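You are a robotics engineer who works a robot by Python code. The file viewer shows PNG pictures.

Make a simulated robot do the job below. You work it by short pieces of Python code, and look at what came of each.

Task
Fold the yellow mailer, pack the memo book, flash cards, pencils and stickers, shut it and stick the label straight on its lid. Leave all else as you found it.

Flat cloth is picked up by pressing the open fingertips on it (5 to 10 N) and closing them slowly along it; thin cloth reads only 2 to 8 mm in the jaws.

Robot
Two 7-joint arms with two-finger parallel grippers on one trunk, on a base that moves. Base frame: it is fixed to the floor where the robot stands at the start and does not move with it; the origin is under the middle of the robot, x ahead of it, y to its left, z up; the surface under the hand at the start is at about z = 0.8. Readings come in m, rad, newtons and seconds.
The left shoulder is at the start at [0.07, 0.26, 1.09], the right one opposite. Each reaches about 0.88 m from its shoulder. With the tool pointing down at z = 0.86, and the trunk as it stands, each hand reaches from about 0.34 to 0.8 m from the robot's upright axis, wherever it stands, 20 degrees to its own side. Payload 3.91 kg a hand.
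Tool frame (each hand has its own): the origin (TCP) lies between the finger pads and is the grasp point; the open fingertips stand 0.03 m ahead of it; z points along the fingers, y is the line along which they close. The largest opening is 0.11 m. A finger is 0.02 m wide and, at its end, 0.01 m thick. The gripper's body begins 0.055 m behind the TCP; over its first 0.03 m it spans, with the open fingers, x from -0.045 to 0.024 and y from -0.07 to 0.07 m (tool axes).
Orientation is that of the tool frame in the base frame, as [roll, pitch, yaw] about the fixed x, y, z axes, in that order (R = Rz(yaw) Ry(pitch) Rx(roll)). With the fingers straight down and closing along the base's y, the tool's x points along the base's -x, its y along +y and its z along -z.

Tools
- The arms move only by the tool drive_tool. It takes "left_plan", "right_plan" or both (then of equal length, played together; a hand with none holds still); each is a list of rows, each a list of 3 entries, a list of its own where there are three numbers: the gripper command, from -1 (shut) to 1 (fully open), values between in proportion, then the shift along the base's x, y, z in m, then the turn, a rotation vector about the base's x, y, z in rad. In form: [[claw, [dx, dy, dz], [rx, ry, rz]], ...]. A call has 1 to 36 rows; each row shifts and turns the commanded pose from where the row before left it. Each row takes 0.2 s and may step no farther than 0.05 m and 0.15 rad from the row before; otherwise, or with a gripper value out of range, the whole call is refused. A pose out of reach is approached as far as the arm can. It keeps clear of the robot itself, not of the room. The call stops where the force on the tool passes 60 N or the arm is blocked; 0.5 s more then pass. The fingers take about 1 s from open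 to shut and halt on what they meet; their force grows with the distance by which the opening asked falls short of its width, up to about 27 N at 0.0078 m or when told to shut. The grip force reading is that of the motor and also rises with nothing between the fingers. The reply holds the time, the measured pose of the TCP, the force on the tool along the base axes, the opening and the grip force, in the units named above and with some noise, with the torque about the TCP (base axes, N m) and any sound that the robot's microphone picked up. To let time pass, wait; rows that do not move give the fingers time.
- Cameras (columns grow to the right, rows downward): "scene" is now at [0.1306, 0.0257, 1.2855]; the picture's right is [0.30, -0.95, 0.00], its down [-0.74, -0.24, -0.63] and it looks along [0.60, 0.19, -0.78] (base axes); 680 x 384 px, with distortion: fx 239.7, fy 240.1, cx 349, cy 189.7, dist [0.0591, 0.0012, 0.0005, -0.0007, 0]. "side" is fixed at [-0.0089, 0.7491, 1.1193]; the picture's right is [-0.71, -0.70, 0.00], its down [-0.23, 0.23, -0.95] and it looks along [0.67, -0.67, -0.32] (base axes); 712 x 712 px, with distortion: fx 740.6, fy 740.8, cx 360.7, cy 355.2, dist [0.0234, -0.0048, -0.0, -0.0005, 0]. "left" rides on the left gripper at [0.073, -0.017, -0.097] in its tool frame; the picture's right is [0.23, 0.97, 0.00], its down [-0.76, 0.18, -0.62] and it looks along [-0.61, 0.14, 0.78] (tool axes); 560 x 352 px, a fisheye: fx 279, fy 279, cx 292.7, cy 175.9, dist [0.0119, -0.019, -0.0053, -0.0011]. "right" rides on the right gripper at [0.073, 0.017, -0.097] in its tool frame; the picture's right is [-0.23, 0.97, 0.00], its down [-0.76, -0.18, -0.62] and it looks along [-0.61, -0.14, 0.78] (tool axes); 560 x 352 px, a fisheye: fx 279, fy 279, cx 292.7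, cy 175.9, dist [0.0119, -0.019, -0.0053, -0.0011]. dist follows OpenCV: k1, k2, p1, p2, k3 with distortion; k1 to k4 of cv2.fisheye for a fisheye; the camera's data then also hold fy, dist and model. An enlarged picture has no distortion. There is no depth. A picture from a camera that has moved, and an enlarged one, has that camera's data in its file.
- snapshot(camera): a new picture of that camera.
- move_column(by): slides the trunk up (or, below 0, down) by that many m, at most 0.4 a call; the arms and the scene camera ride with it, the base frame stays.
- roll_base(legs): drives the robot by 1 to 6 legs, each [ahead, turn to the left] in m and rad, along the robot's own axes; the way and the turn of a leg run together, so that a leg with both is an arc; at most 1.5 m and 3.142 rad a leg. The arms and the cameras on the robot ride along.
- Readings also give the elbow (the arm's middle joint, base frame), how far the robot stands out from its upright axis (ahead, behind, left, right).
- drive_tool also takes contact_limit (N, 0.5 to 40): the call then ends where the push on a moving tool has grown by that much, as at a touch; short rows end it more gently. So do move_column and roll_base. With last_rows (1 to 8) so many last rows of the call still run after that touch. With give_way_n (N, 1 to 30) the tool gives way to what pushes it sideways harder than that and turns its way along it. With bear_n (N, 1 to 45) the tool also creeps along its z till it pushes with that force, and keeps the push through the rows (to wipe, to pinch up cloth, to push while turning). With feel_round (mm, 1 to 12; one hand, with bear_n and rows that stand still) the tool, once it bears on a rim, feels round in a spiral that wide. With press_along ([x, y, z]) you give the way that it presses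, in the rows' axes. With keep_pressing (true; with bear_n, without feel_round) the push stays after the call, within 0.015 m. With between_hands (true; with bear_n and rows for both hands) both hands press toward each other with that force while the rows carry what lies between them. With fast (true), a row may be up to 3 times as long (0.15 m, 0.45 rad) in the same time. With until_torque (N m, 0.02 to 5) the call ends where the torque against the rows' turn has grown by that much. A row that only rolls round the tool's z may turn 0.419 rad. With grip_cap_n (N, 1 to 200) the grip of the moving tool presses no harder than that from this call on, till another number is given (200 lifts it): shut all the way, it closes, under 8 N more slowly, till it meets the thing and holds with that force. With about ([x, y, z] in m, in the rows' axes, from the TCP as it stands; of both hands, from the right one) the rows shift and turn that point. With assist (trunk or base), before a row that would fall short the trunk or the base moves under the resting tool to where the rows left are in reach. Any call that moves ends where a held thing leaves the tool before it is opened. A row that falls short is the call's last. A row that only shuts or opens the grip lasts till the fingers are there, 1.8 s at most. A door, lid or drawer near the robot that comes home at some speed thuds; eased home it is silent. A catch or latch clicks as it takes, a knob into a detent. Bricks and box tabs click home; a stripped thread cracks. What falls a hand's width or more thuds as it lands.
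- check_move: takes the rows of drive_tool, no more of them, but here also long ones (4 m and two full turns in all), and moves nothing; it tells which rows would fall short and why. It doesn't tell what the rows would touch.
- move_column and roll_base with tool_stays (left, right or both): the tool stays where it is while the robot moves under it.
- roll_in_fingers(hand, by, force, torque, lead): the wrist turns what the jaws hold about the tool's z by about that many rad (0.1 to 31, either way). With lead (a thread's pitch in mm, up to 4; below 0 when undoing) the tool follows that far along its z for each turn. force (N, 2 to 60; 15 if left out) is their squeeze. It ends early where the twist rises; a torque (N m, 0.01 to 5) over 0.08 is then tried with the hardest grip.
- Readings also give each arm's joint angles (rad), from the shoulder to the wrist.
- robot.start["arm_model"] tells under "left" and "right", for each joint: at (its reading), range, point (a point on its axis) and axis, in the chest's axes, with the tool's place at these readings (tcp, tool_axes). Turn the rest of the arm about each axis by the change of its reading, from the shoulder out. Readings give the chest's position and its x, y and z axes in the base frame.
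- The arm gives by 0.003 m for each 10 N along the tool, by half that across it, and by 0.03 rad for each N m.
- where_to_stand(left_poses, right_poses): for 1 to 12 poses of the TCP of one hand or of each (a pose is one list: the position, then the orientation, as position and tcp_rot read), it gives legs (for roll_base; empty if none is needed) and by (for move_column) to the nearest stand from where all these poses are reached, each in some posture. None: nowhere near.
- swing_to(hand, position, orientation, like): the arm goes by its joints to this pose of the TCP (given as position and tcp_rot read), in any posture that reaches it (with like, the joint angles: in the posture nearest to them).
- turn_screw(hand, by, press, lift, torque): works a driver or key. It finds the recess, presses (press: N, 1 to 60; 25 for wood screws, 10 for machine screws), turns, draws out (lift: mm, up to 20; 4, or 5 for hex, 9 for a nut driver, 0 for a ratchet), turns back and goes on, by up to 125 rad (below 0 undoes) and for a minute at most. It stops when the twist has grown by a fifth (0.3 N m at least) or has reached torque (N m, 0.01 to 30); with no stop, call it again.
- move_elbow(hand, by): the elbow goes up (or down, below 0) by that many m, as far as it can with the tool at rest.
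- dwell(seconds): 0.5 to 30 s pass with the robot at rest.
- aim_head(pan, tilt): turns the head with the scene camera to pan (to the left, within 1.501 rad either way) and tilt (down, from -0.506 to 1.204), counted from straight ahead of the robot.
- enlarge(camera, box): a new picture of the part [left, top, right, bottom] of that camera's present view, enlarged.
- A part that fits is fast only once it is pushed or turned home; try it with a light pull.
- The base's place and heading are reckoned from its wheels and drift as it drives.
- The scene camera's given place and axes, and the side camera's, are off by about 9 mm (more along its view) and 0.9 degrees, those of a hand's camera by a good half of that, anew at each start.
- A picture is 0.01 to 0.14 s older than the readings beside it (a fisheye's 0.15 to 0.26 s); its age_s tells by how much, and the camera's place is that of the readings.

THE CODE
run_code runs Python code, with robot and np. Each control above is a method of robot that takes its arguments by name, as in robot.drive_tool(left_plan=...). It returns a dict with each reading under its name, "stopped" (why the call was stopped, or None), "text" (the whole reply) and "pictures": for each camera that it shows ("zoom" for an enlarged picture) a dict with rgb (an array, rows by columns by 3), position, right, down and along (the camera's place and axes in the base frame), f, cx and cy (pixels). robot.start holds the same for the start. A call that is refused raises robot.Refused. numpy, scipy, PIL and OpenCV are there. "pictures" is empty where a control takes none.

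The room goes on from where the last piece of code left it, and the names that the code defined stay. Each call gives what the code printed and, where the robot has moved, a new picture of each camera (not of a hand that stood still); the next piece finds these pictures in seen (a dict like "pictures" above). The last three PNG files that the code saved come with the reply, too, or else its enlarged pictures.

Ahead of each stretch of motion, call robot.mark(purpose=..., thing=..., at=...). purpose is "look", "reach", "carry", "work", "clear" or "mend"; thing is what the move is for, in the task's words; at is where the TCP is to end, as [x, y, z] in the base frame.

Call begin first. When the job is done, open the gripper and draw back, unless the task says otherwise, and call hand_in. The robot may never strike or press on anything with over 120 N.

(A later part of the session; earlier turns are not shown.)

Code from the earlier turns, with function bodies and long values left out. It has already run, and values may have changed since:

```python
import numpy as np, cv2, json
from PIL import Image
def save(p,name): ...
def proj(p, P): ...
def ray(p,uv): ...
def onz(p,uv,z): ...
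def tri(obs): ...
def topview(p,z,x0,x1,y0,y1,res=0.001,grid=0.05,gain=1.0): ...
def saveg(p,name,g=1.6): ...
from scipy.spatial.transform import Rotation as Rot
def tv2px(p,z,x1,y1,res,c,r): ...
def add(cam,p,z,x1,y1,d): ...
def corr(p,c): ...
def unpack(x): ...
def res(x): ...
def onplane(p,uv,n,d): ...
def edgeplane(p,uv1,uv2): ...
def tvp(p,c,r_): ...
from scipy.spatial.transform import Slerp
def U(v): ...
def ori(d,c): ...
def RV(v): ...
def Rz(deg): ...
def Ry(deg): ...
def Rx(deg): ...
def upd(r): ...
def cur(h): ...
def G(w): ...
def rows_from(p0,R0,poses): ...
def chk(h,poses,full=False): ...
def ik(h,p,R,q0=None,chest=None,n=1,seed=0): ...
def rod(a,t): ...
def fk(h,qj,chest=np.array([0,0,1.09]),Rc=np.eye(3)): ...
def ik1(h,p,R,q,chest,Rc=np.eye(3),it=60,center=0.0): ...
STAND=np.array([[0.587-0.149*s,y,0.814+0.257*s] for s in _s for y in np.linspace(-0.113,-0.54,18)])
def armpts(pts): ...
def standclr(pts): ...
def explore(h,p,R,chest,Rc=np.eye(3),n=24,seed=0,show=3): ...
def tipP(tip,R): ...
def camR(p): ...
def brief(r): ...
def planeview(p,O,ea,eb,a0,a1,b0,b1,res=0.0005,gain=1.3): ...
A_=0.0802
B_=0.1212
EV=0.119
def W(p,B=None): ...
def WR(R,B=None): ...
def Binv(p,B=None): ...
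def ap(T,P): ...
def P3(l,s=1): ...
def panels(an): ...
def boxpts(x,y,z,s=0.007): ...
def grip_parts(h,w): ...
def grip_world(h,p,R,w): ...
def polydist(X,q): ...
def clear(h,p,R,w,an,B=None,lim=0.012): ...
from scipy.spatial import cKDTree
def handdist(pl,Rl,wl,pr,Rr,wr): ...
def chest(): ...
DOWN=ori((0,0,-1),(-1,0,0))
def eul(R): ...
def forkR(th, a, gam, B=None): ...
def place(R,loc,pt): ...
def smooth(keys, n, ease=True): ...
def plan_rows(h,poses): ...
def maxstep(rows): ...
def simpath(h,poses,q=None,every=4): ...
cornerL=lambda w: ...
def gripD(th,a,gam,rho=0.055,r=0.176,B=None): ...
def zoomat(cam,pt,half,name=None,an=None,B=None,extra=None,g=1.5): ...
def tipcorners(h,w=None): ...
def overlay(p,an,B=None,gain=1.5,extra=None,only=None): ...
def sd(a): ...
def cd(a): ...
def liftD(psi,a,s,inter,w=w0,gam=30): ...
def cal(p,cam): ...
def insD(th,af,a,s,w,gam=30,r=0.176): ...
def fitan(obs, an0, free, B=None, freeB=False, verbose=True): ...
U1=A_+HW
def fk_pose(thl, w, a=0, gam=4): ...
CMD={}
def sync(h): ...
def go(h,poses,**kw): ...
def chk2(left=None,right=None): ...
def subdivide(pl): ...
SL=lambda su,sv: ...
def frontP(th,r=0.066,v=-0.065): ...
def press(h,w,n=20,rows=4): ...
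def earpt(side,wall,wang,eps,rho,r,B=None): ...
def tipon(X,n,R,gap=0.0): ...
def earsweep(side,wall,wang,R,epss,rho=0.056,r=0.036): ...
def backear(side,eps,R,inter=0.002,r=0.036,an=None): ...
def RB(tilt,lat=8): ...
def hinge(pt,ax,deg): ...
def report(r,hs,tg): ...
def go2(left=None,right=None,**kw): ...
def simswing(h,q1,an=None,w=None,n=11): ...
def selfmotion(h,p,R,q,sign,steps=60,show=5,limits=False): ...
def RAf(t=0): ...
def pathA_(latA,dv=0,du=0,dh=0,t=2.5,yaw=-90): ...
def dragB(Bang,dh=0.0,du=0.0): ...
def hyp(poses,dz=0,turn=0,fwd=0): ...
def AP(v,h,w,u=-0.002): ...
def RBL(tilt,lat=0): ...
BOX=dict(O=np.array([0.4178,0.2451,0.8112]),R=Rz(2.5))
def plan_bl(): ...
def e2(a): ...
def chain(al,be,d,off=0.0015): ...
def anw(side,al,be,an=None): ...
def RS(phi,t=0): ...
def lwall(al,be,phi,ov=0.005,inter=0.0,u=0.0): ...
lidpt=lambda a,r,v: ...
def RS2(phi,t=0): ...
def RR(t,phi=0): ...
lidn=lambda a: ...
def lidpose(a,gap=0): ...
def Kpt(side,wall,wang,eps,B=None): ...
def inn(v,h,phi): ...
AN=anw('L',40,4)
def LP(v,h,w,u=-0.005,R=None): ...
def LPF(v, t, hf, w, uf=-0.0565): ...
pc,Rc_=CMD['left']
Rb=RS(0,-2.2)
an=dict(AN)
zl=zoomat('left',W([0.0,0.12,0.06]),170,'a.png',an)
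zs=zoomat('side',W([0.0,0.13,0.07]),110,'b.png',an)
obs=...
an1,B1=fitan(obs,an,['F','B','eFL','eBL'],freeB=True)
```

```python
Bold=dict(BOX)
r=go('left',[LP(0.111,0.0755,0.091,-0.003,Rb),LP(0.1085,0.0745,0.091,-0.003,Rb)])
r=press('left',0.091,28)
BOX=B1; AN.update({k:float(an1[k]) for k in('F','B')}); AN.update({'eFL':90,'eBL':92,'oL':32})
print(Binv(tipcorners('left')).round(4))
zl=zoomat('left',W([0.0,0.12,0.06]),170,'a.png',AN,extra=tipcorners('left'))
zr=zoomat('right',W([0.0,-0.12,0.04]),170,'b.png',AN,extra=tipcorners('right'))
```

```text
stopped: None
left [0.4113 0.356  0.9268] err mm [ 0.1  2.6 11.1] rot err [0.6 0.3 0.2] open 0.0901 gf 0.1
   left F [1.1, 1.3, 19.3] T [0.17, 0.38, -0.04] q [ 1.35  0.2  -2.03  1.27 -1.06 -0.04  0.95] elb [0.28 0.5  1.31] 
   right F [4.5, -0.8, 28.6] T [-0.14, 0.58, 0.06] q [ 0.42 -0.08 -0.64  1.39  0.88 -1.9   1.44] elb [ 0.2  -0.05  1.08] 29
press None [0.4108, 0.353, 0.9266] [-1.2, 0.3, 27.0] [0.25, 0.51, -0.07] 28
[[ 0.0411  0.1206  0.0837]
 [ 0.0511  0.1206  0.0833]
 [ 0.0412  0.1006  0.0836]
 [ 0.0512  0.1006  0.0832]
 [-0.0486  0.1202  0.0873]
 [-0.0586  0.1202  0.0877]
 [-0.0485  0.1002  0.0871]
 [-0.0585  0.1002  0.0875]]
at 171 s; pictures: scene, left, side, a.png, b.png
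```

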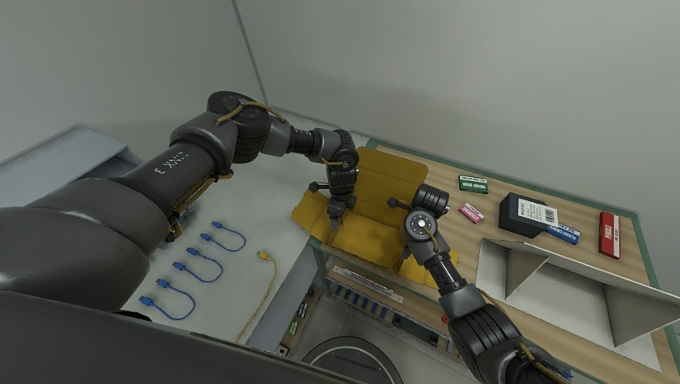

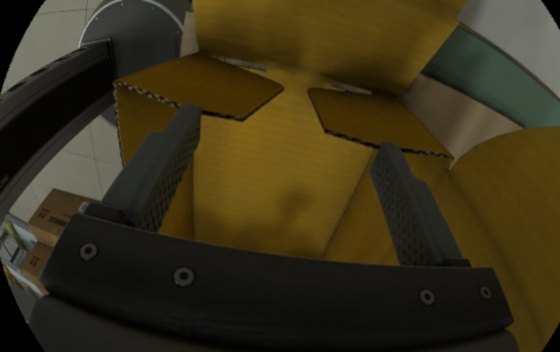

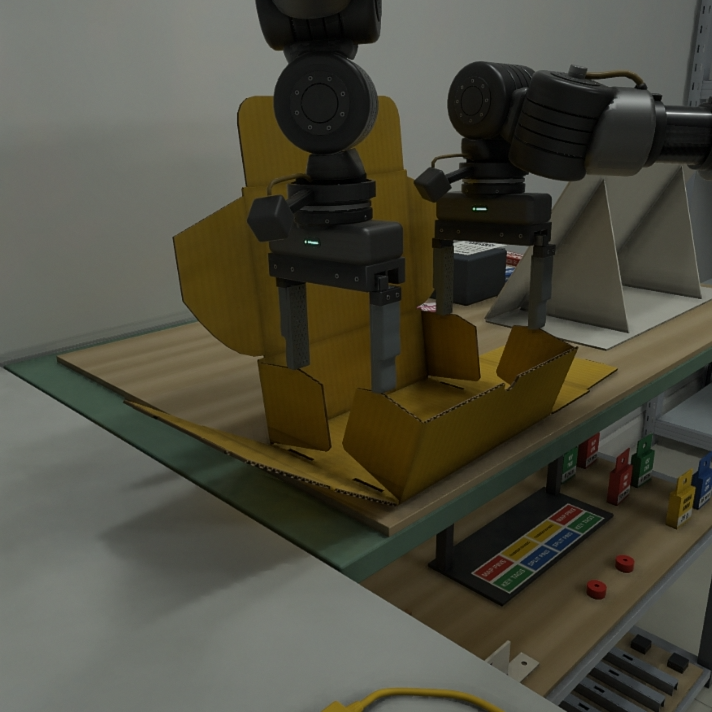

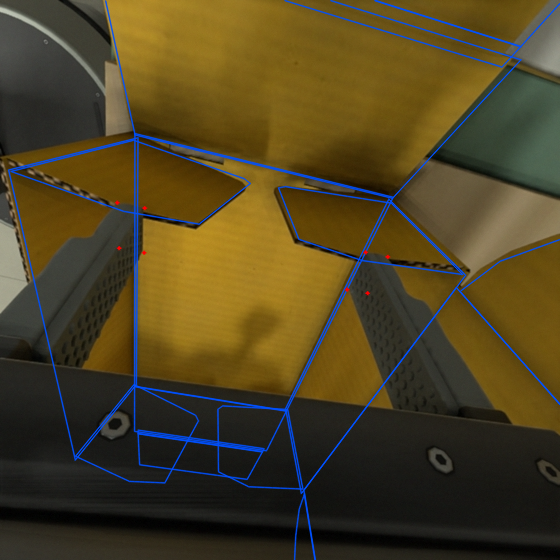

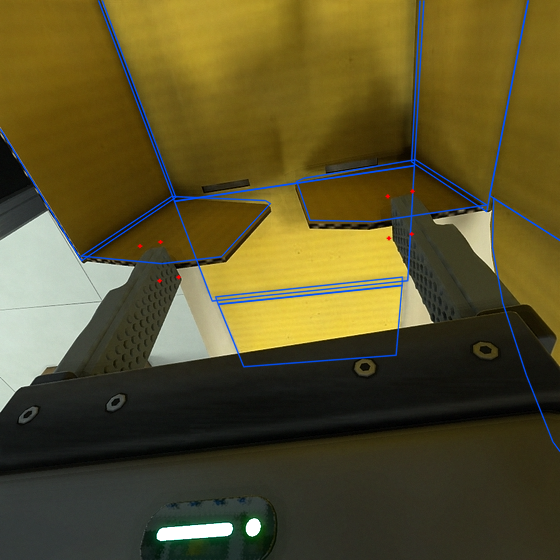

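```python
AN.update({'eFR':72,'eBR':74})
def RR(t,phi=0): return WR(Rx(phi)@Ry(-t)@DOWN)
CORN=np.array([0.01,0.01,0.03])   # leading finger's lowest back corner (closed)
def RC(v,h,R,w=0.0,u=0.0): return (W([u,v,h])-R@(CORN+[0,w/2,0]),R,w)
pm,Rm=cur('right'); vout=-BOX['R'][:,1]
# stage 1: unload while easing the ears out (command is ~18 mm under the measured place)
rel=[[G(0.103),[0,0,0.008],[0,0,0]],[G(0.103),list(vout*0.006+[0,0,0.005]),[0,0,0]],[G(0.103),list(vout*0.008+[0,0,0.005]),[0,0,0]],[G(0.103),list(vout*0.006+[0,0,0.016]),[0,0,0]]]
rel=[[a,[float(x) for x in b],c] for a,b,c in rel]
p1=pm+vout*0.020+[0,0,0.016]
R32=RR(32)
SL2=Slerp([0,1],Rot.from_matrix([Rm,R32]))
k=[(p1,Rm,0.103),(tipP(W([-0.005,-0.175,0.115]),SL2(0.2).as_matrix()),SL2(0.2).as_matrix(),0.07),(tipP(W([-0.005,-0.25,0.085]),SL2(0.7).as_matrix()),SL2(0.7).as_matrix(),0.0),RC(-0.301,0.03,R32),RC(-0.301,0.005,R32)]
P=smooth(k,20)
print([clear('right',*q,AN) for q in P])
simpath('right',P,every=4)
print('hand-stand',min(cKDTree(STAND).query(np.vstack(list(grip_world('right',*q).values())))[0].min() for q in P))
CMD['right']=(pm-[0,0,0.018],Rm); print(chk2(right=[(p1,Rm,0.103)]+P)); CMD['right']=None
```

```text
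[{}, {}, {}, {}, {}, {}, {}, {}, {}, {}, {}, {}, {}, {}, {}, {}, {}, {}, {}, {'f+:iR': 9, 'f+:z': 16, 'f-:z': 16}]
3 e 0.000 [ 0.4   0.08 -0.71  1.62  0.75 -1.98  1.4 ] elb [ 0.2  -0.11  1.07] wr [0.41 0.08 1.14] stand 0.19
7 e 0.000 [ 0.33  0.2  -0.76  1.77  0.6  -1.88  1.22] elb [ 0.18 -0.16  1.06] wr [0.38 0.06 1.14] stand 0.17
11 e 0.000 [ 0.2   0.33 -0.75  1.86  0.48 -1.64  0.95] elb [ 0.15 -0.21  1.06] wr [0.34 0.01 1.1 ] stand 0.15
15 e 0.000 [-0.02  0.31 -0.44  1.86  0.25 -1.31  0.57] elb [ 0.07 -0.23  1.05] wr [ 0.33 -0.05  1.06] stand 0.12
19 e 0.000 [-0.06  0.3  -0.38  1.71  0.12 -1.07  0.51] elb [ 0.06 -0.23  1.05] wr [ 0.32 -0.07  1.01] stand 0.14
hand-stand 0.06200339162963526
every row is in reach
at 171 s; pictures: scene, side
```

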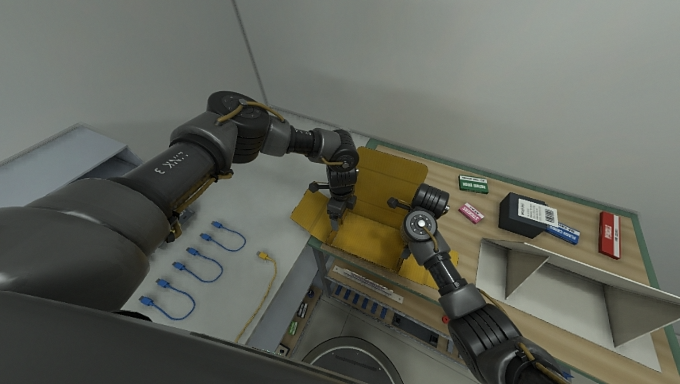

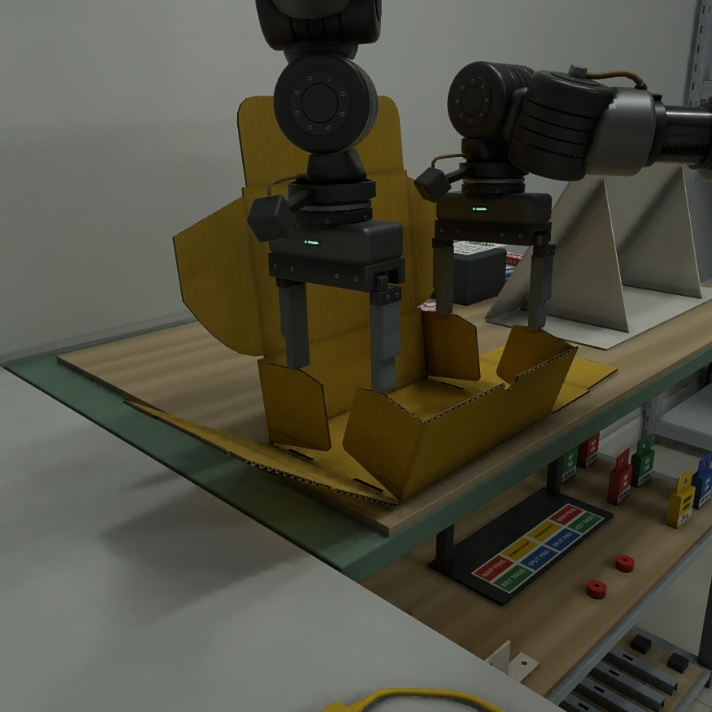

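```python
rel=[[G(0.103),[0,0,0.008],[0,0,0]],[G(0.103),list(vout*0.004+[0,0,0.005]),[0,0,0]],[G(0.103),list(vout*0.005+[0,0,0.005]),[0,0,0]],[G(0.103),list(vout*0.006+[0,0,0.018]),[0,0,0]]]
rel=[[a,[float(x) for x in b],c] for a,b,c in rel]
robot.mark(purpose='clear',thing='yellow mailer: right ears',at=[float(x) for x in p1])
r=upd(robot.drive_tool(right_plan=rel)); brief(r); sync('right')
k[0]=CMD['right']+(0.103,); P=smooth(k,20)
t=chk2(right=P); print(t)
if t.startswith('every') and r['stopped'] is None:
    robot.mark(purpose='reach',thing='yellow mailer: right side flap',at=[float(x) for x in P[-1][0]])
    r=go('right',P)
print(Binv(tipcorners('right',0)).round(4))
zr=zoomat('right',W([0.0,-0.28,0.0]),170,'a.png',AN,extra=tipcorners('right',0))
zc=zoomat('scene',W([0.0,-0.05,0.03]),90,'b.png',AN)
```

```text
stopped: None
left [0.413  0.3518 0.926 ] rot [-3.112 -0.005  1.614] F [-1.3, -0.2, 26.6] T [0.18, 0.16, 0.0] open 0.089 gf 0.0
    q [1.346, 0.206, -2.028, 1.276, -1.052, -0.045, 0.956] elbow [0.2857, 0.4983, 1.3159]
right [0.4228 0.1085 0.9493] rot [-3.105 -0.04   1.66 ] F [0.5, 0.1, -0.4] T [0.03, 0.01, 0.03] open 0.1034 gf 0.0
    q [0.436, -0.009, -0.691, 1.496, 0.88, -1.991, 1.484] elbow [0.2132, -0.0725, 1.0783]
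t 172.8 base [-0.0765, 0.1111, 0.187] chest [-0.0824, 0.1098, 1.4098]
every row is in reach
stopped: None
right [ 0.4239 -0.0678  0.8446] err mm [ 0.6  0.2 -2.3] rot err [-0.1 -0.  -0.3] open 0.0 gf 21.2
   left F [-0.2, -0.2, 26.1] T [0.19, 0.16, -0.08] q [ 1.35  0.21 -2.03  1.27 -1.05 -0.04  0.96] elb [0.29 0.5  1.32] 28
   right F [0.2, 0.8, -0.1] T [0.02, 0.01, -0.04] q [-0.08  0.26 -0.35  1.71  0.16 -1.06  0.43] elb [ 0.06 -0.21  1.04] 
[[ 0.0007 -0.3109  0.0027]
 [ 0.0007 -0.3009  0.0026]
 [ 0.0176 -0.311   0.0133]
 [ 0.0177 -0.301   0.0133]
 [ 0.0007 -0.3109  0.0027]
 [ 0.0006 -0.3209  0.0027]
 [ 0.0176 -0.311   0.0133]
 [ 0.0176 -0.321   0.0133]]
at 177 s; pictures: scene, right, side, a.png, b.png
```

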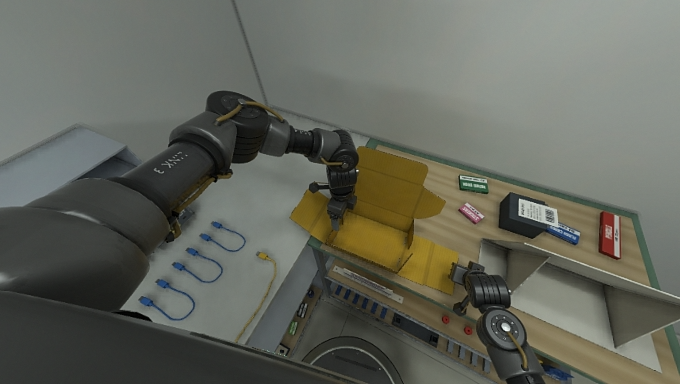

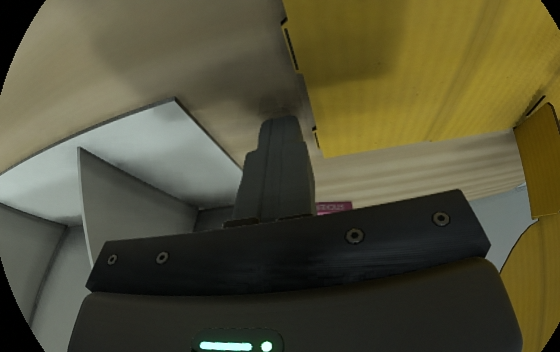

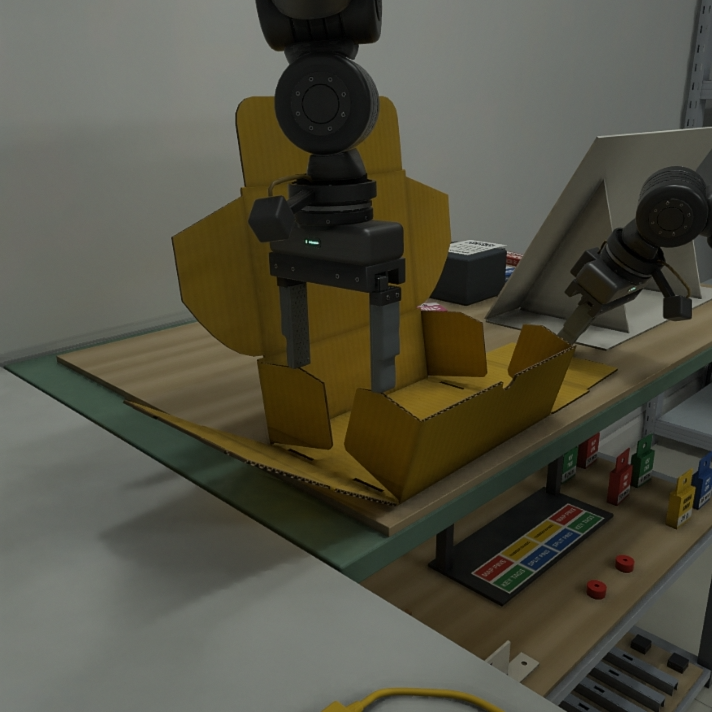

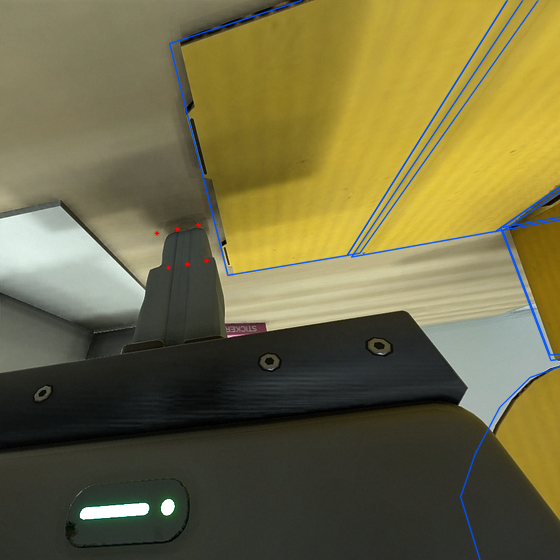

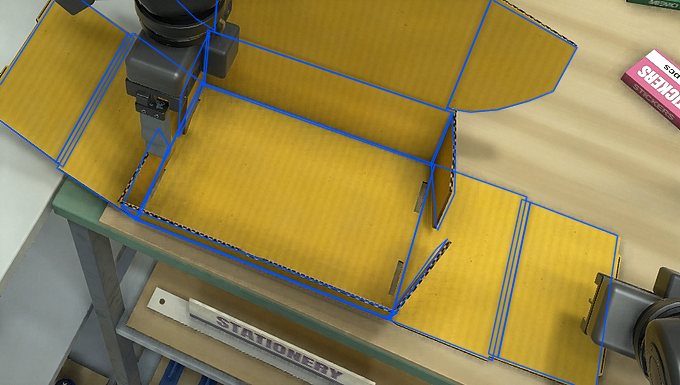

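```python
robot.mark(purpose='reach',thing='yellow mailer: right side flap',at=[float(x) for x in RC(-0.293,-0.003,R32)[0]])
r=go('right',[RC(-0.2995,0.0,R32),RC(-0.298,-0.005,R32)],contact_limit=2.5)
print(Binv(tipcorners('right',0))[1].round(4))
```

```text
stopped: stopped in row 2 (right hand): the force on the tool changed by as much as was asked; the commanded pose now lies on the row's line, as far along as the tool got
right [ 0.423  -0.0654  0.8397] err mm [-0.1 -0.4  2.8] rot err [ 0.1  0.  -0.3] open 0.0 gf 21.7
   left F [-0.9, -1.5, 26.9] T [0.11, 0.18, -0.03] q [ 1.35  0.21 -2.03  1.27 -1.05 -0.04  0.96] elb [0.29 0.5  1.32] 28
   right F [-0.7, 0.2, 0.3] T [0.0, 0.02, 0.01] q [-0.08  0.26 -0.36  1.69  0.17 -1.05  0.43] elb [ 0.06 -0.21  1.04] 
[-0.0001 -0.2984 -0.0022]
at 178 s; pictures: scene, right, side
```

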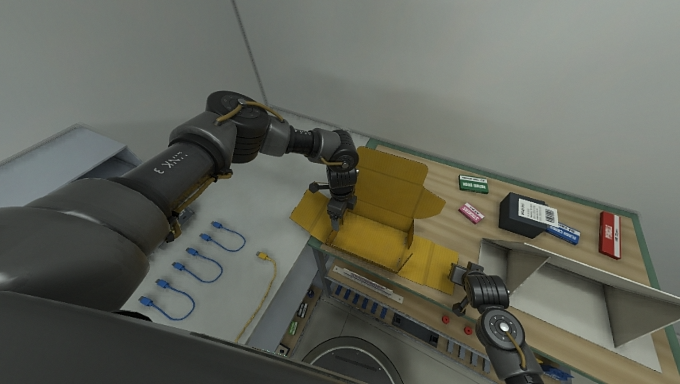

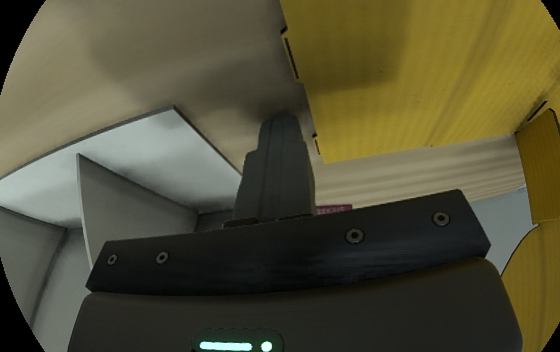

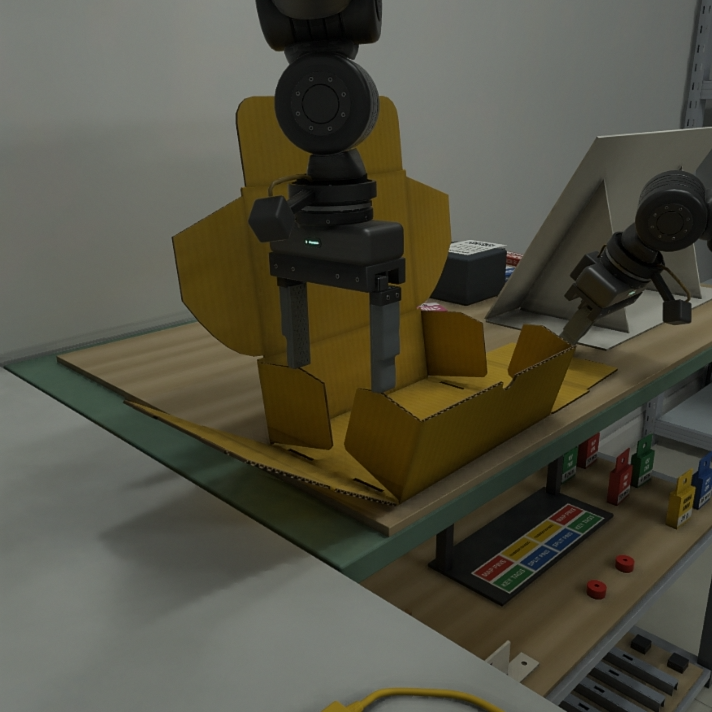

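```python
CMD['right']=RC(-0.2987,-0.0024,R32)[:2]
r=go('right',[RC(-0.295,-0.0028,R32),RC(-0.2912,-0.0028,R32),RC(-0.2912,-0.0028,R32),RC(-0.2912,-0.0028,R32)])
print(Binv(tipcorners('right',0))[1].round(4))
zr=zoomat('right',W([0.0,-0.293,0.0]),60,'a.png',None)
```

```text
stopped: None
right [ 0.4212 -0.059   0.8406] err mm [-1.6 -0.8  1.5] rot err [-0.1 -0.1 -0.4] open 0.0 gf 21.1
   left F [-0.69, -0.4, 27.02] T [0.15, 0.21, 0.0] q [ 1.35  0.2  -2.03  1.27 -1.05 -0.04  0.96] elb [0.29 0.5  1.32] 28
   right F [0.15, -1.94, 3.0] T [-0.01, -0.03, -0.01] q [-0.07  0.26 -0.39  1.69  0.21 -1.05  0.42] elb [ 0.06 -0.21  1.04] 
[-0.0015 -0.292  -0.0013]
at 179 s; pictures: scene, right, side, a.png
```

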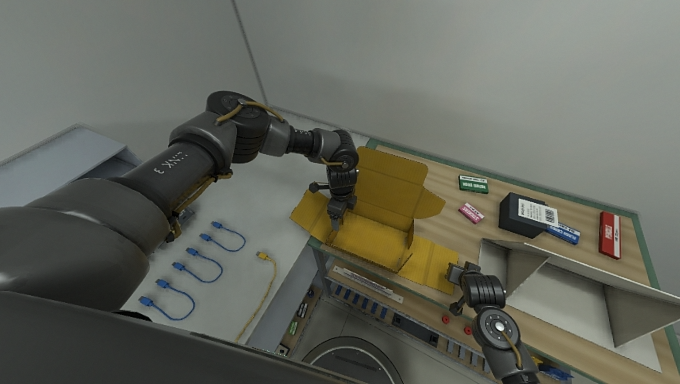

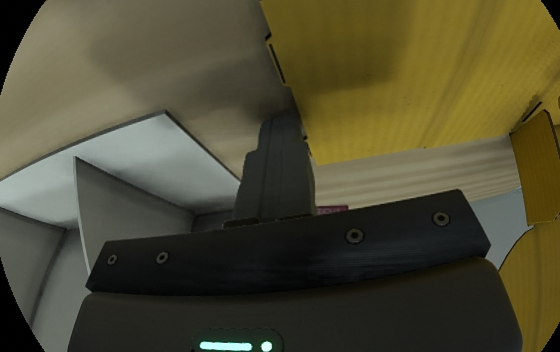

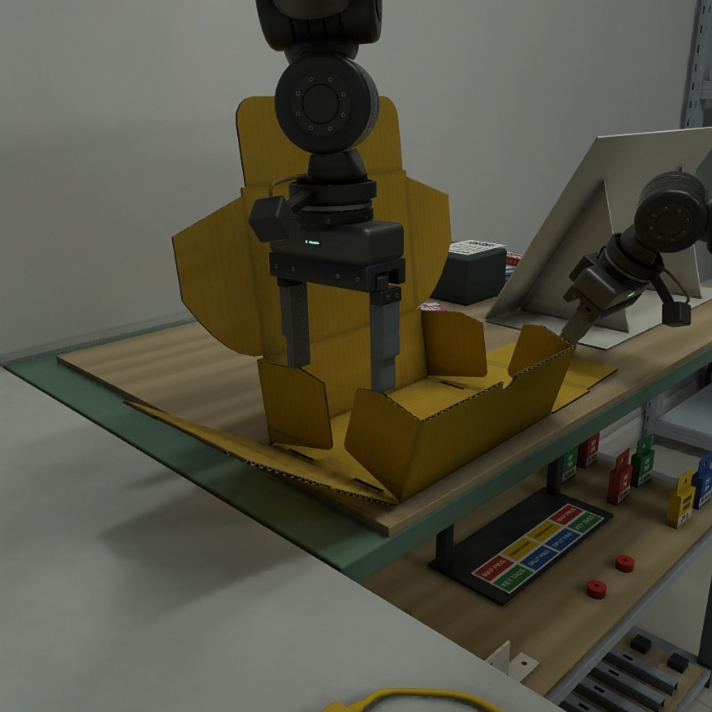

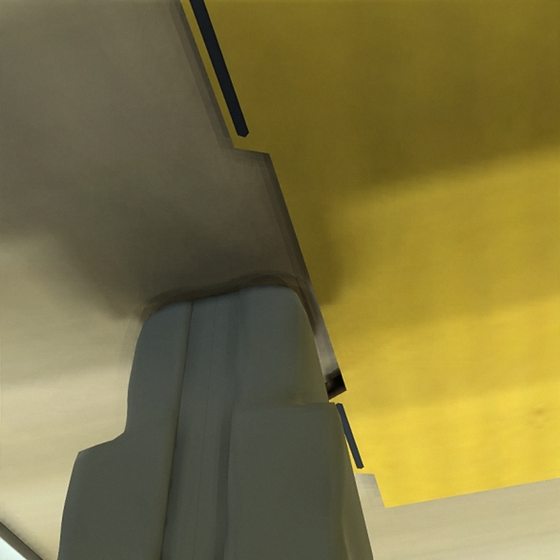

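```python
r=go('right',[RC(-0.2878,-0.0024,R32)]*4)
print(Binv(tipcorners('right',0))[1].round(4))
```

```text
stopped: None
right [ 0.4204 -0.0579  0.8399] err mm [-2.3 -3.1  0.4] rot err [-0.1 -0.1 -0.4] open 0.0 gf 21.4
   left F [-0.84, 0.09, 27.27] T [0.17, 0.15, -0.02] q [ 1.35  0.21 -2.03  1.27 -1.05 -0.04  0.96] elb [0.29 0.5  1.32] 28
   right F [0.58, -3.79, 1.38] T [-0.11, -0.04, -0.04] q [-0.07  0.26 -0.4   1.69  0.22 -1.06  0.41] elb [ 0.06 -0.21  1.04] 
[-0.0023 -0.2909 -0.0021]
at 180 s; pictures: scene, side
```

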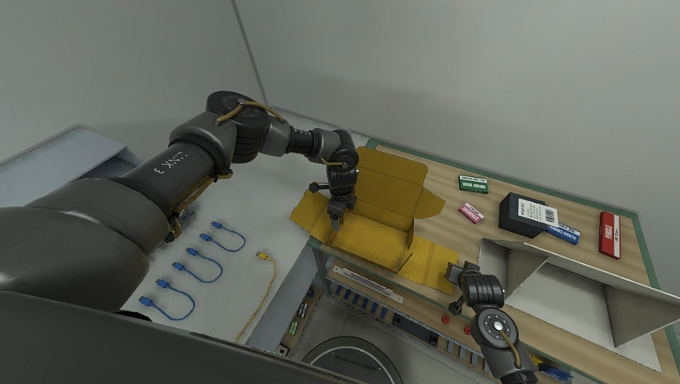

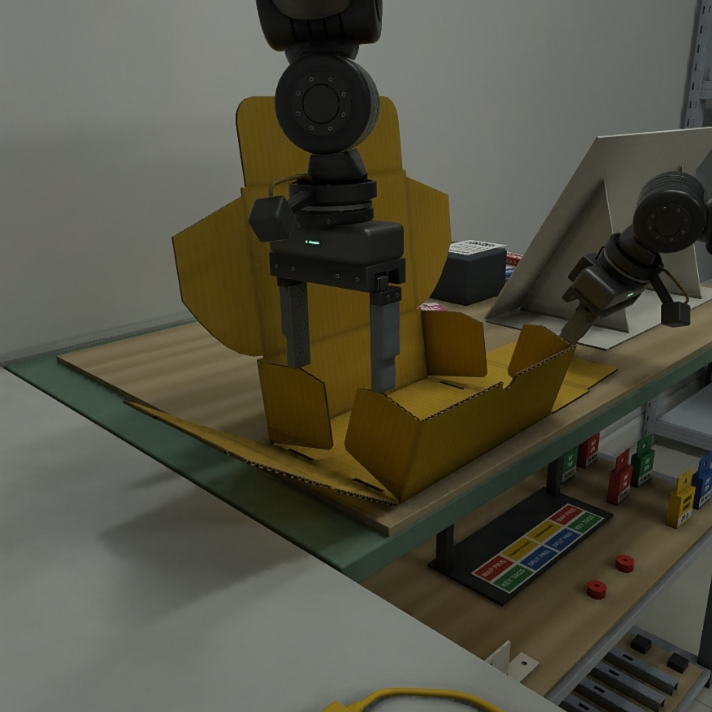

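```python
def arcR(c,rad): return RC(-(B_+rad*np.cos(np.radians(c))),-0.0024+rad*np.sin(np.radians(c)),R32)
PA=[arcR(c,rad) for c,rad in [(1.5,0.1663),(5,0.166),(10,0.1657),(15,0.1654),(20,0.165),(24,0.1648)]]
robot.mark(purpose='work',thing='yellow mailer: right side flap lifted',at=[float(x) for x in PA[-1][0]])
r=go('right',PA)
print(Binv(tipcorners('right',0))[1].round(4))
an=anw('R',13,24)
zs=zoomat('side',W([0.0,-0.23,0.04]),90,'a.png',an)
zr=zoomat('right',W([0.0,-0.26,0.05]),150,'b.png',an)
```

```text
stopped: None
right [ 0.4213 -0.0421  0.9081] err mm [-0.7 -3.3  1.5] rot err [-0.2  0.1 -0.4] open 0.0 gf 21.4
   left F [-0.5, -0.1, 26.1] T [0.15, 0.13, 0.03] q [ 1.35  0.21 -2.03  1.27 -1.05 -0.04  0.96] elb [0.29 0.5  1.32] 28
   right F [-1.6, -1.9, 0.5] T [-0.03, 0.04, 0.0] q [-0.01  0.32 -0.51  1.89  0.36 -1.29  0.37] elb [ 0.08 -0.23  1.04] 
[-0.0009 -0.2752  0.0661]
at 182 s; pictures: scene, right, side, a.png, b.png
```

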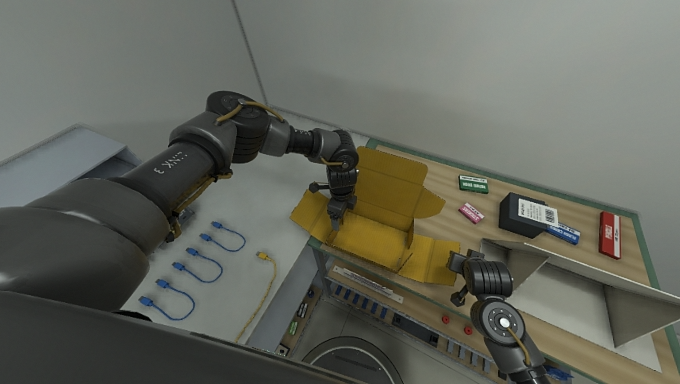

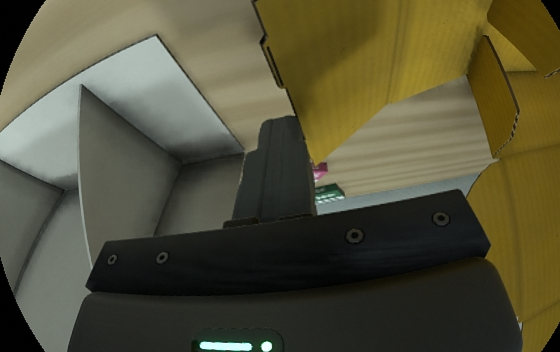

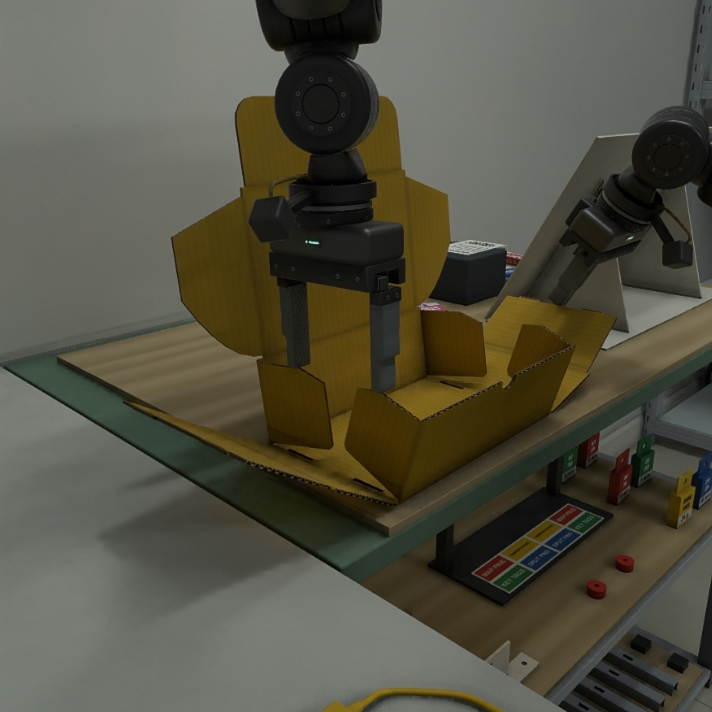

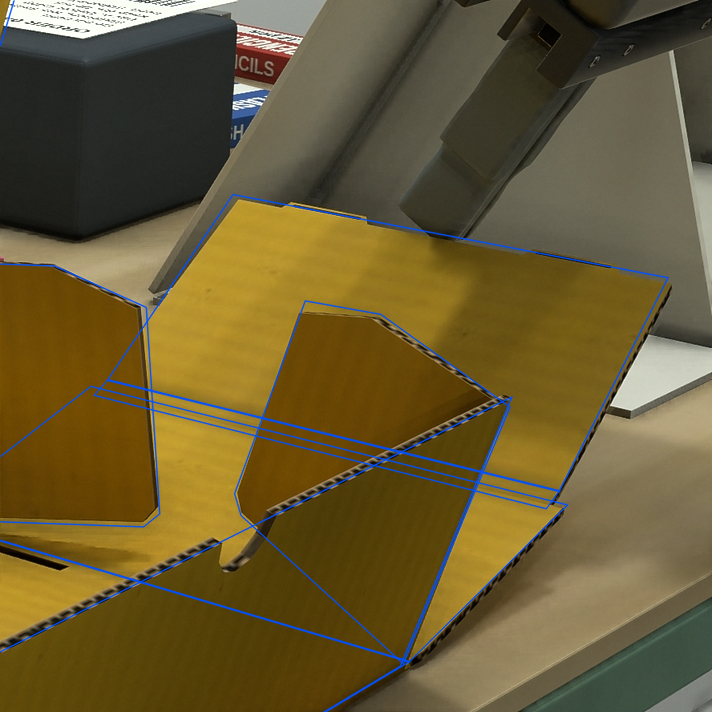

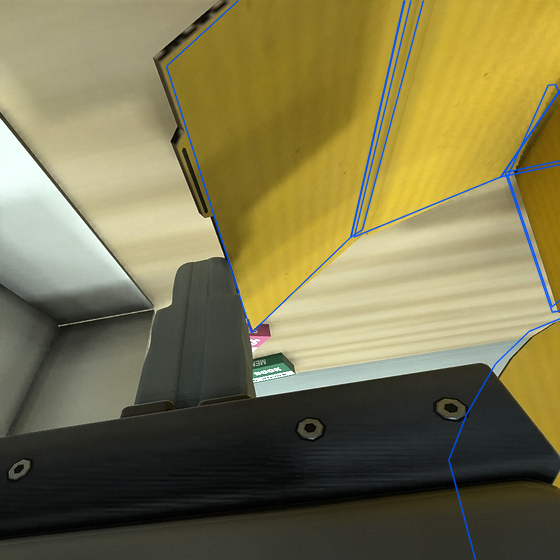

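```python
PB=[arcR(18,0.1675),arcR(12,0.171),arcR(6,0.1745),RC(-0.296,0.003,R32)]
robot.mark(purpose='reach',thing='yellow mailer: behind the right side flap',at=[float(x) for x in PB[-1][0]])
r=go('right',PB)
print(Binv(tipcorners('right',0))[1].round(4))
an=anw('R',4,7)
zs=zoomat('side',W([0.0,-0.23,0.03]),90,'a.png',an)
zr=zoomat('right',W([0.0,-0.26,0.02]),150,'b.png',an)
```

```text
stopped: None
right [ 0.4239 -0.0652  0.8466] err mm [ 0.9 -2.2  1.7] rot err [-0.1  0.  -0.5] open 0.0 gf 21.2
   left F [0.0, -1.0, 27.0] T [0.13, 0.11, 0.03] q [ 1.35  0.21 -2.03  1.27 -1.05 -0.04  0.96] elb [0.29 0.5  1.32] 28
   right F [0.0, 0.3, -0.4] T [0.01, 0.01, -0.02] q [-0.08  0.25 -0.34  1.72  0.18 -1.07  0.39] elb [ 0.05 -0.21  1.04] 
[ 0.0008 -0.2984  0.0046]
at 184 s; pictures: scene, right, side, a.png, b.png
```

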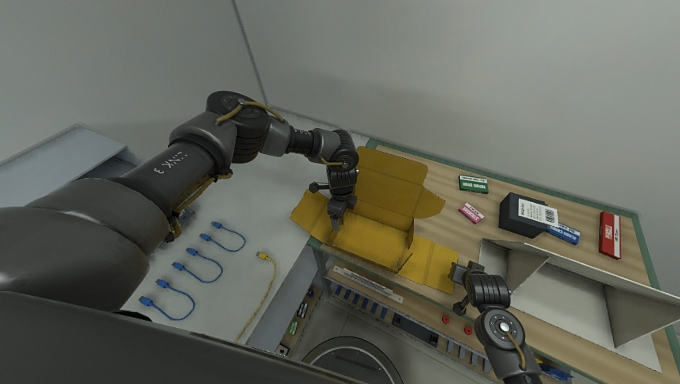

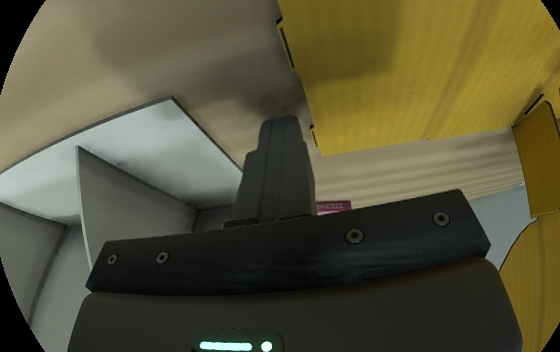

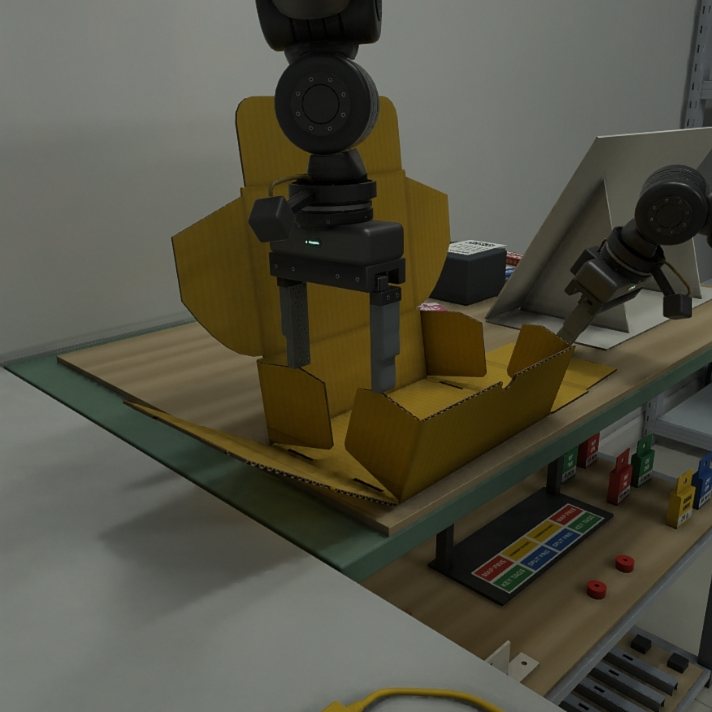

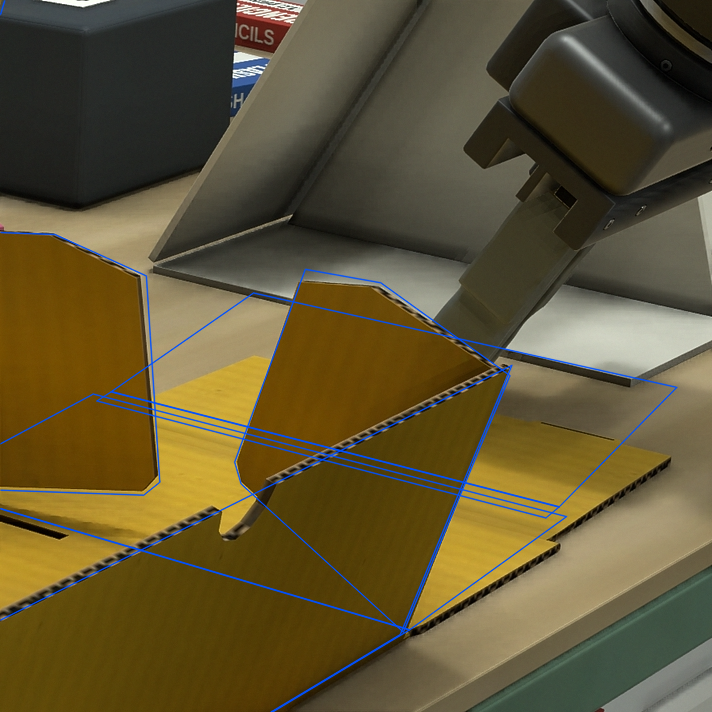

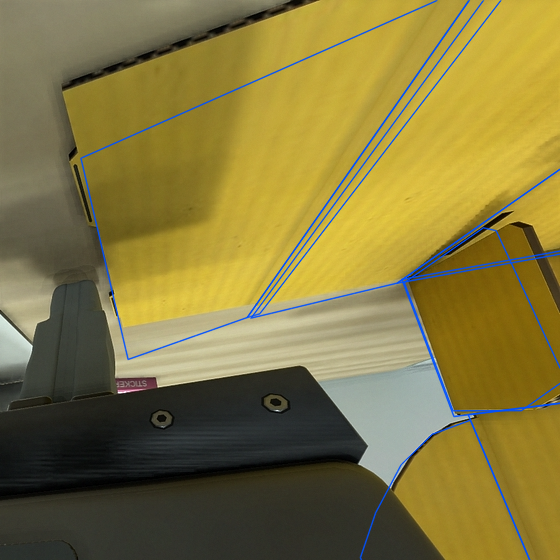

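```python
PA=[RC(-0.2955,-0.002,R32),RC(-0.2915,-0.0036,R32),RC(-0.2878,-0.003,R32),RC(-0.2875,-0.0026,R32),RC(-0.2875,-0.0026,R32)]+[arcR(c,rad) for c,rad in [(1.5,0.1661),(5,0.1659),(11,0.1656),(18,0.1652),(25,0.1648),(32,0.1646),(39,0.1644),(45,0.1642),(50,0.164)]]
simpath('right',PA,every=2); t=chk2(right=PA); print(t)
robot.mark(purpose='mend',thing='yellow mailer: right side flap fell back flat',at=[float(x) for x in PA[-1][0]])
if t.startswith('every'): r=go('right',PA)
print(Binv(tipcorners('right',0))[1].round(4))
an=anw('R',37,26)
zs=zoomat('side',W([0.0,-0.2,0.07]),90,'a.png',an)
zr=zoomat('right',W([0.0,-0.2,0.09]),150,'b.png',an)
```

```text
1 e 0.000 [-0.07  0.24 -0.36  1.68  0.2  -1.05  0.39] elb [ 0.05 -0.21  1.04] wr [ 0.32 -0.06  1.  ] stand 0.14
3 e 0.000 [-0.07  0.24 -0.38  1.68  0.22 -1.05  0.39] elb [ 0.05 -0.21  1.04] wr [ 0.32 -0.06  1.  ] stand 0.14
5 e 0.000 [-0.07  0.25 -0.39  1.7   0.22 -1.07  0.39] elb [ 0.06 -0.21  1.04] wr [ 0.32 -0.06  1.01] stand 0.14
7 e 0.000 [-0.06  0.27 -0.41  1.79  0.25 -1.15  0.38] elb [ 0.06 -0.22  1.04] wr [ 0.32 -0.05  1.03] stand 0.13
9 e 0.000 [-0.01  0.31 -0.51  1.89  0.37 -1.29  0.36] elb [ 0.08 -0.23  1.05] wr [ 0.32 -0.04  1.07] stand 0.12
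11 e 0.000 [ 0.12  0.4  -0.74  1.97  0.53 -1.42  0.42] elb [ 0.12 -0.25  1.06] wr [ 0.32 -0.02  1.1 ] stand 0.13
13 e 0.000 [ 0.26  0.45 -0.93  2.    0.58 -1.53  0.54] elb [ 0.17 -0.25  1.08] wr [0.32 0.   1.13] stand 0.15
every row is in reach
stopped: None
right [0.42   0.0038 0.9674] err mm [-0.2 -2.5  2.2] rot err [-0.1 -0.1 -0.4] open 0.0 gf 21.5
   left F [-0.4, -1.5, 26.6] T [0.16, 0.13, 0.05] q [ 1.35  0.21 -2.03  1.27 -1.05 -0.04  0.96] elb [0.29 0.5  1.32] 28
   right F [-0.3, 0.7, 0.3] T [0.0, -0.01, -0.01] q [ 0.27  0.47 -0.95  2.01  0.61 -1.54  0.55] elb [ 0.17 -0.25  1.08] 
[-0.0001 -0.2293  0.1255]
at 187 s; pictures: scene, right, side, a.png, b.png
```

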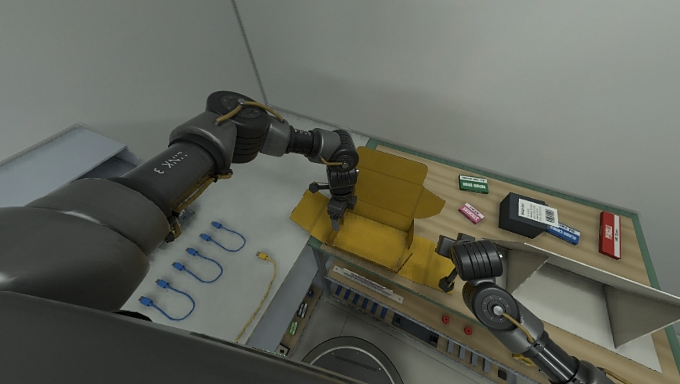

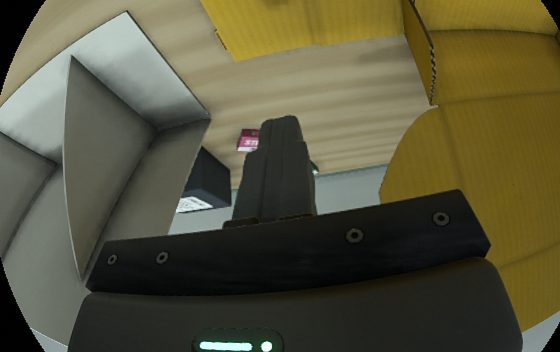

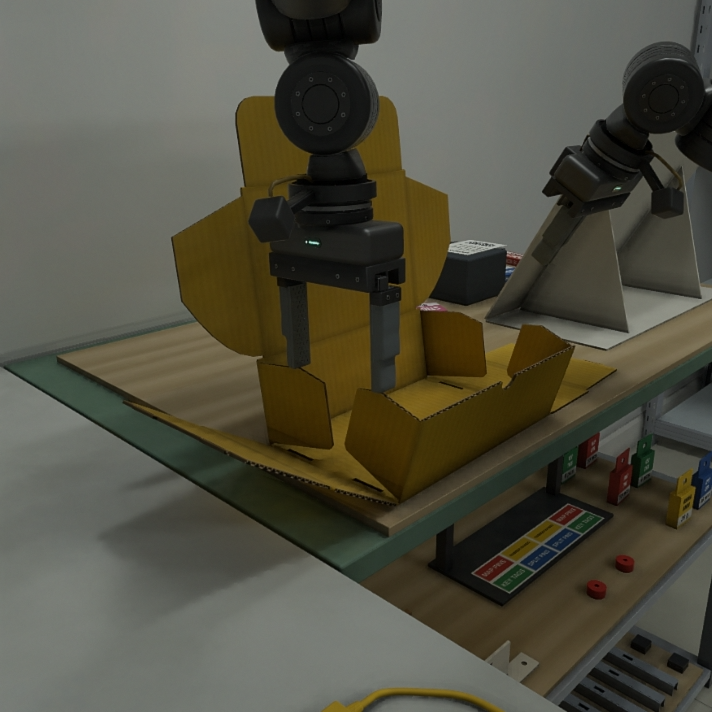

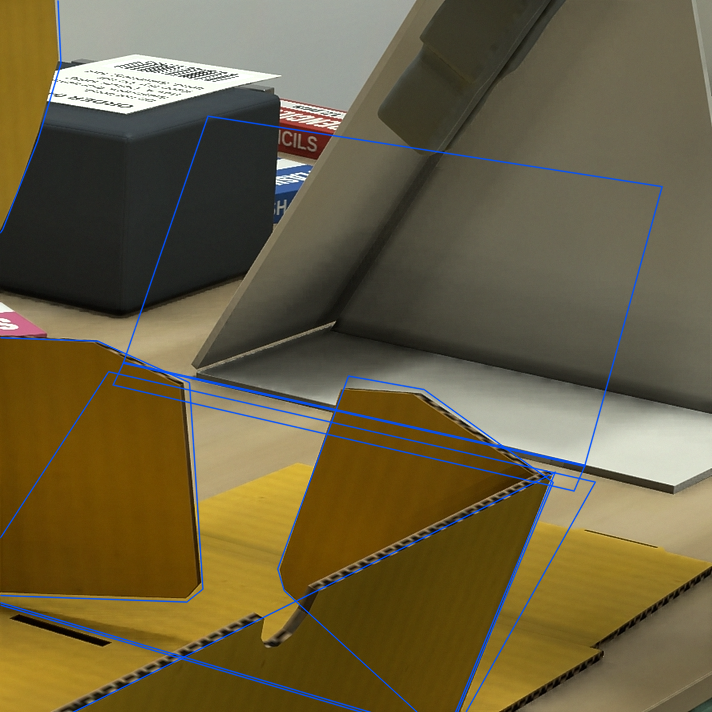

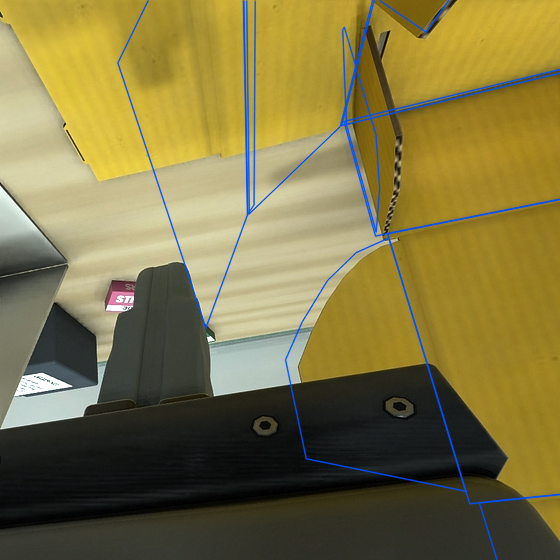

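```python
an=anw('R',0,0)
zr=zoomat('right',W([0.02,-0.17,0.0]),176,'a.png',an)
zc=zoomat('scene',W([0.0,-0.12,0.0]),60,'b.png',an)
zl=zoomat('left',W([0.0,0.12,0.06]),170,'c.png',AN,extra=tipcorners('left'))
```

```text
at 187 s; pictures: a.png, b.png, c.png
```

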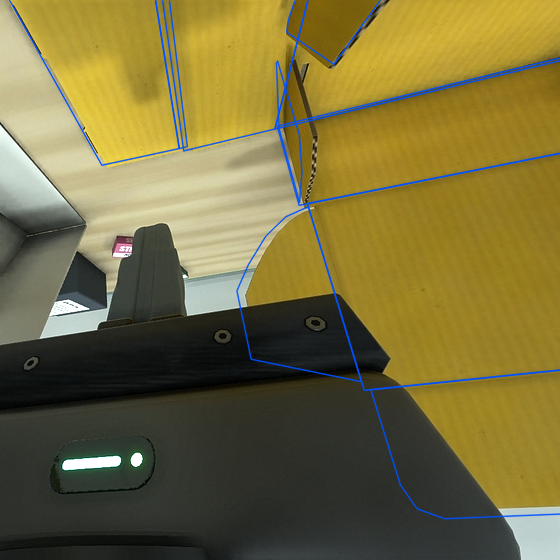

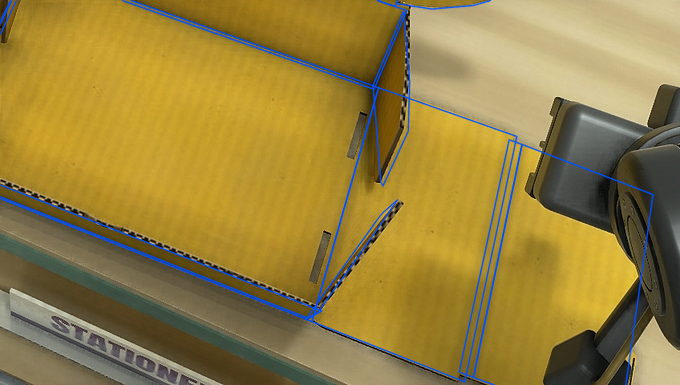

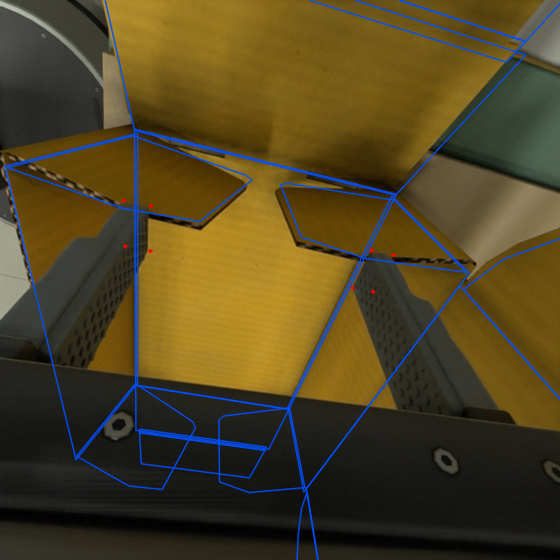

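```python
k=[CMD['right']+(0.,),RC(-0.28,0.06,R32),RC(-0.297,0.018,R32),RC(-0.2965,0.001,R32)]
P=smooth(k,8)
robot.mark(purpose='mend',thing='yellow mailer: right side flap slipped off',at=[float(x) for x in RC(-0.291,-0.002,R32)[0]])
r=go('right',P); print(Binv(tipcorners('right',0))[1].round(4))
```

```text
stopped: None
right [ 0.4259 -0.0652  0.8446] err mm [ 2.8 -1.7  1.7] rot err [ 0.1  0.  -0.3] open 0.0 gf 21.1
   left F [0.0, -2.0, 26.6] T [0.14, 0.12, 0.0] q [ 1.35  0.21 -2.03  1.27 -1.05 -0.04  0.96] elb [0.29 0.5  1.32] 28
   right F [-0.3, -0.4, 0.3] T [-0.04, 0.01, 0.0] q [-0.09  0.19 -0.28  1.71  0.2  -1.06  0.29] elb [ 0.05 -0.19  1.03] 
[ 0.0028 -0.2983  0.0027]
at 189 s; pictures: scene, right, side
```

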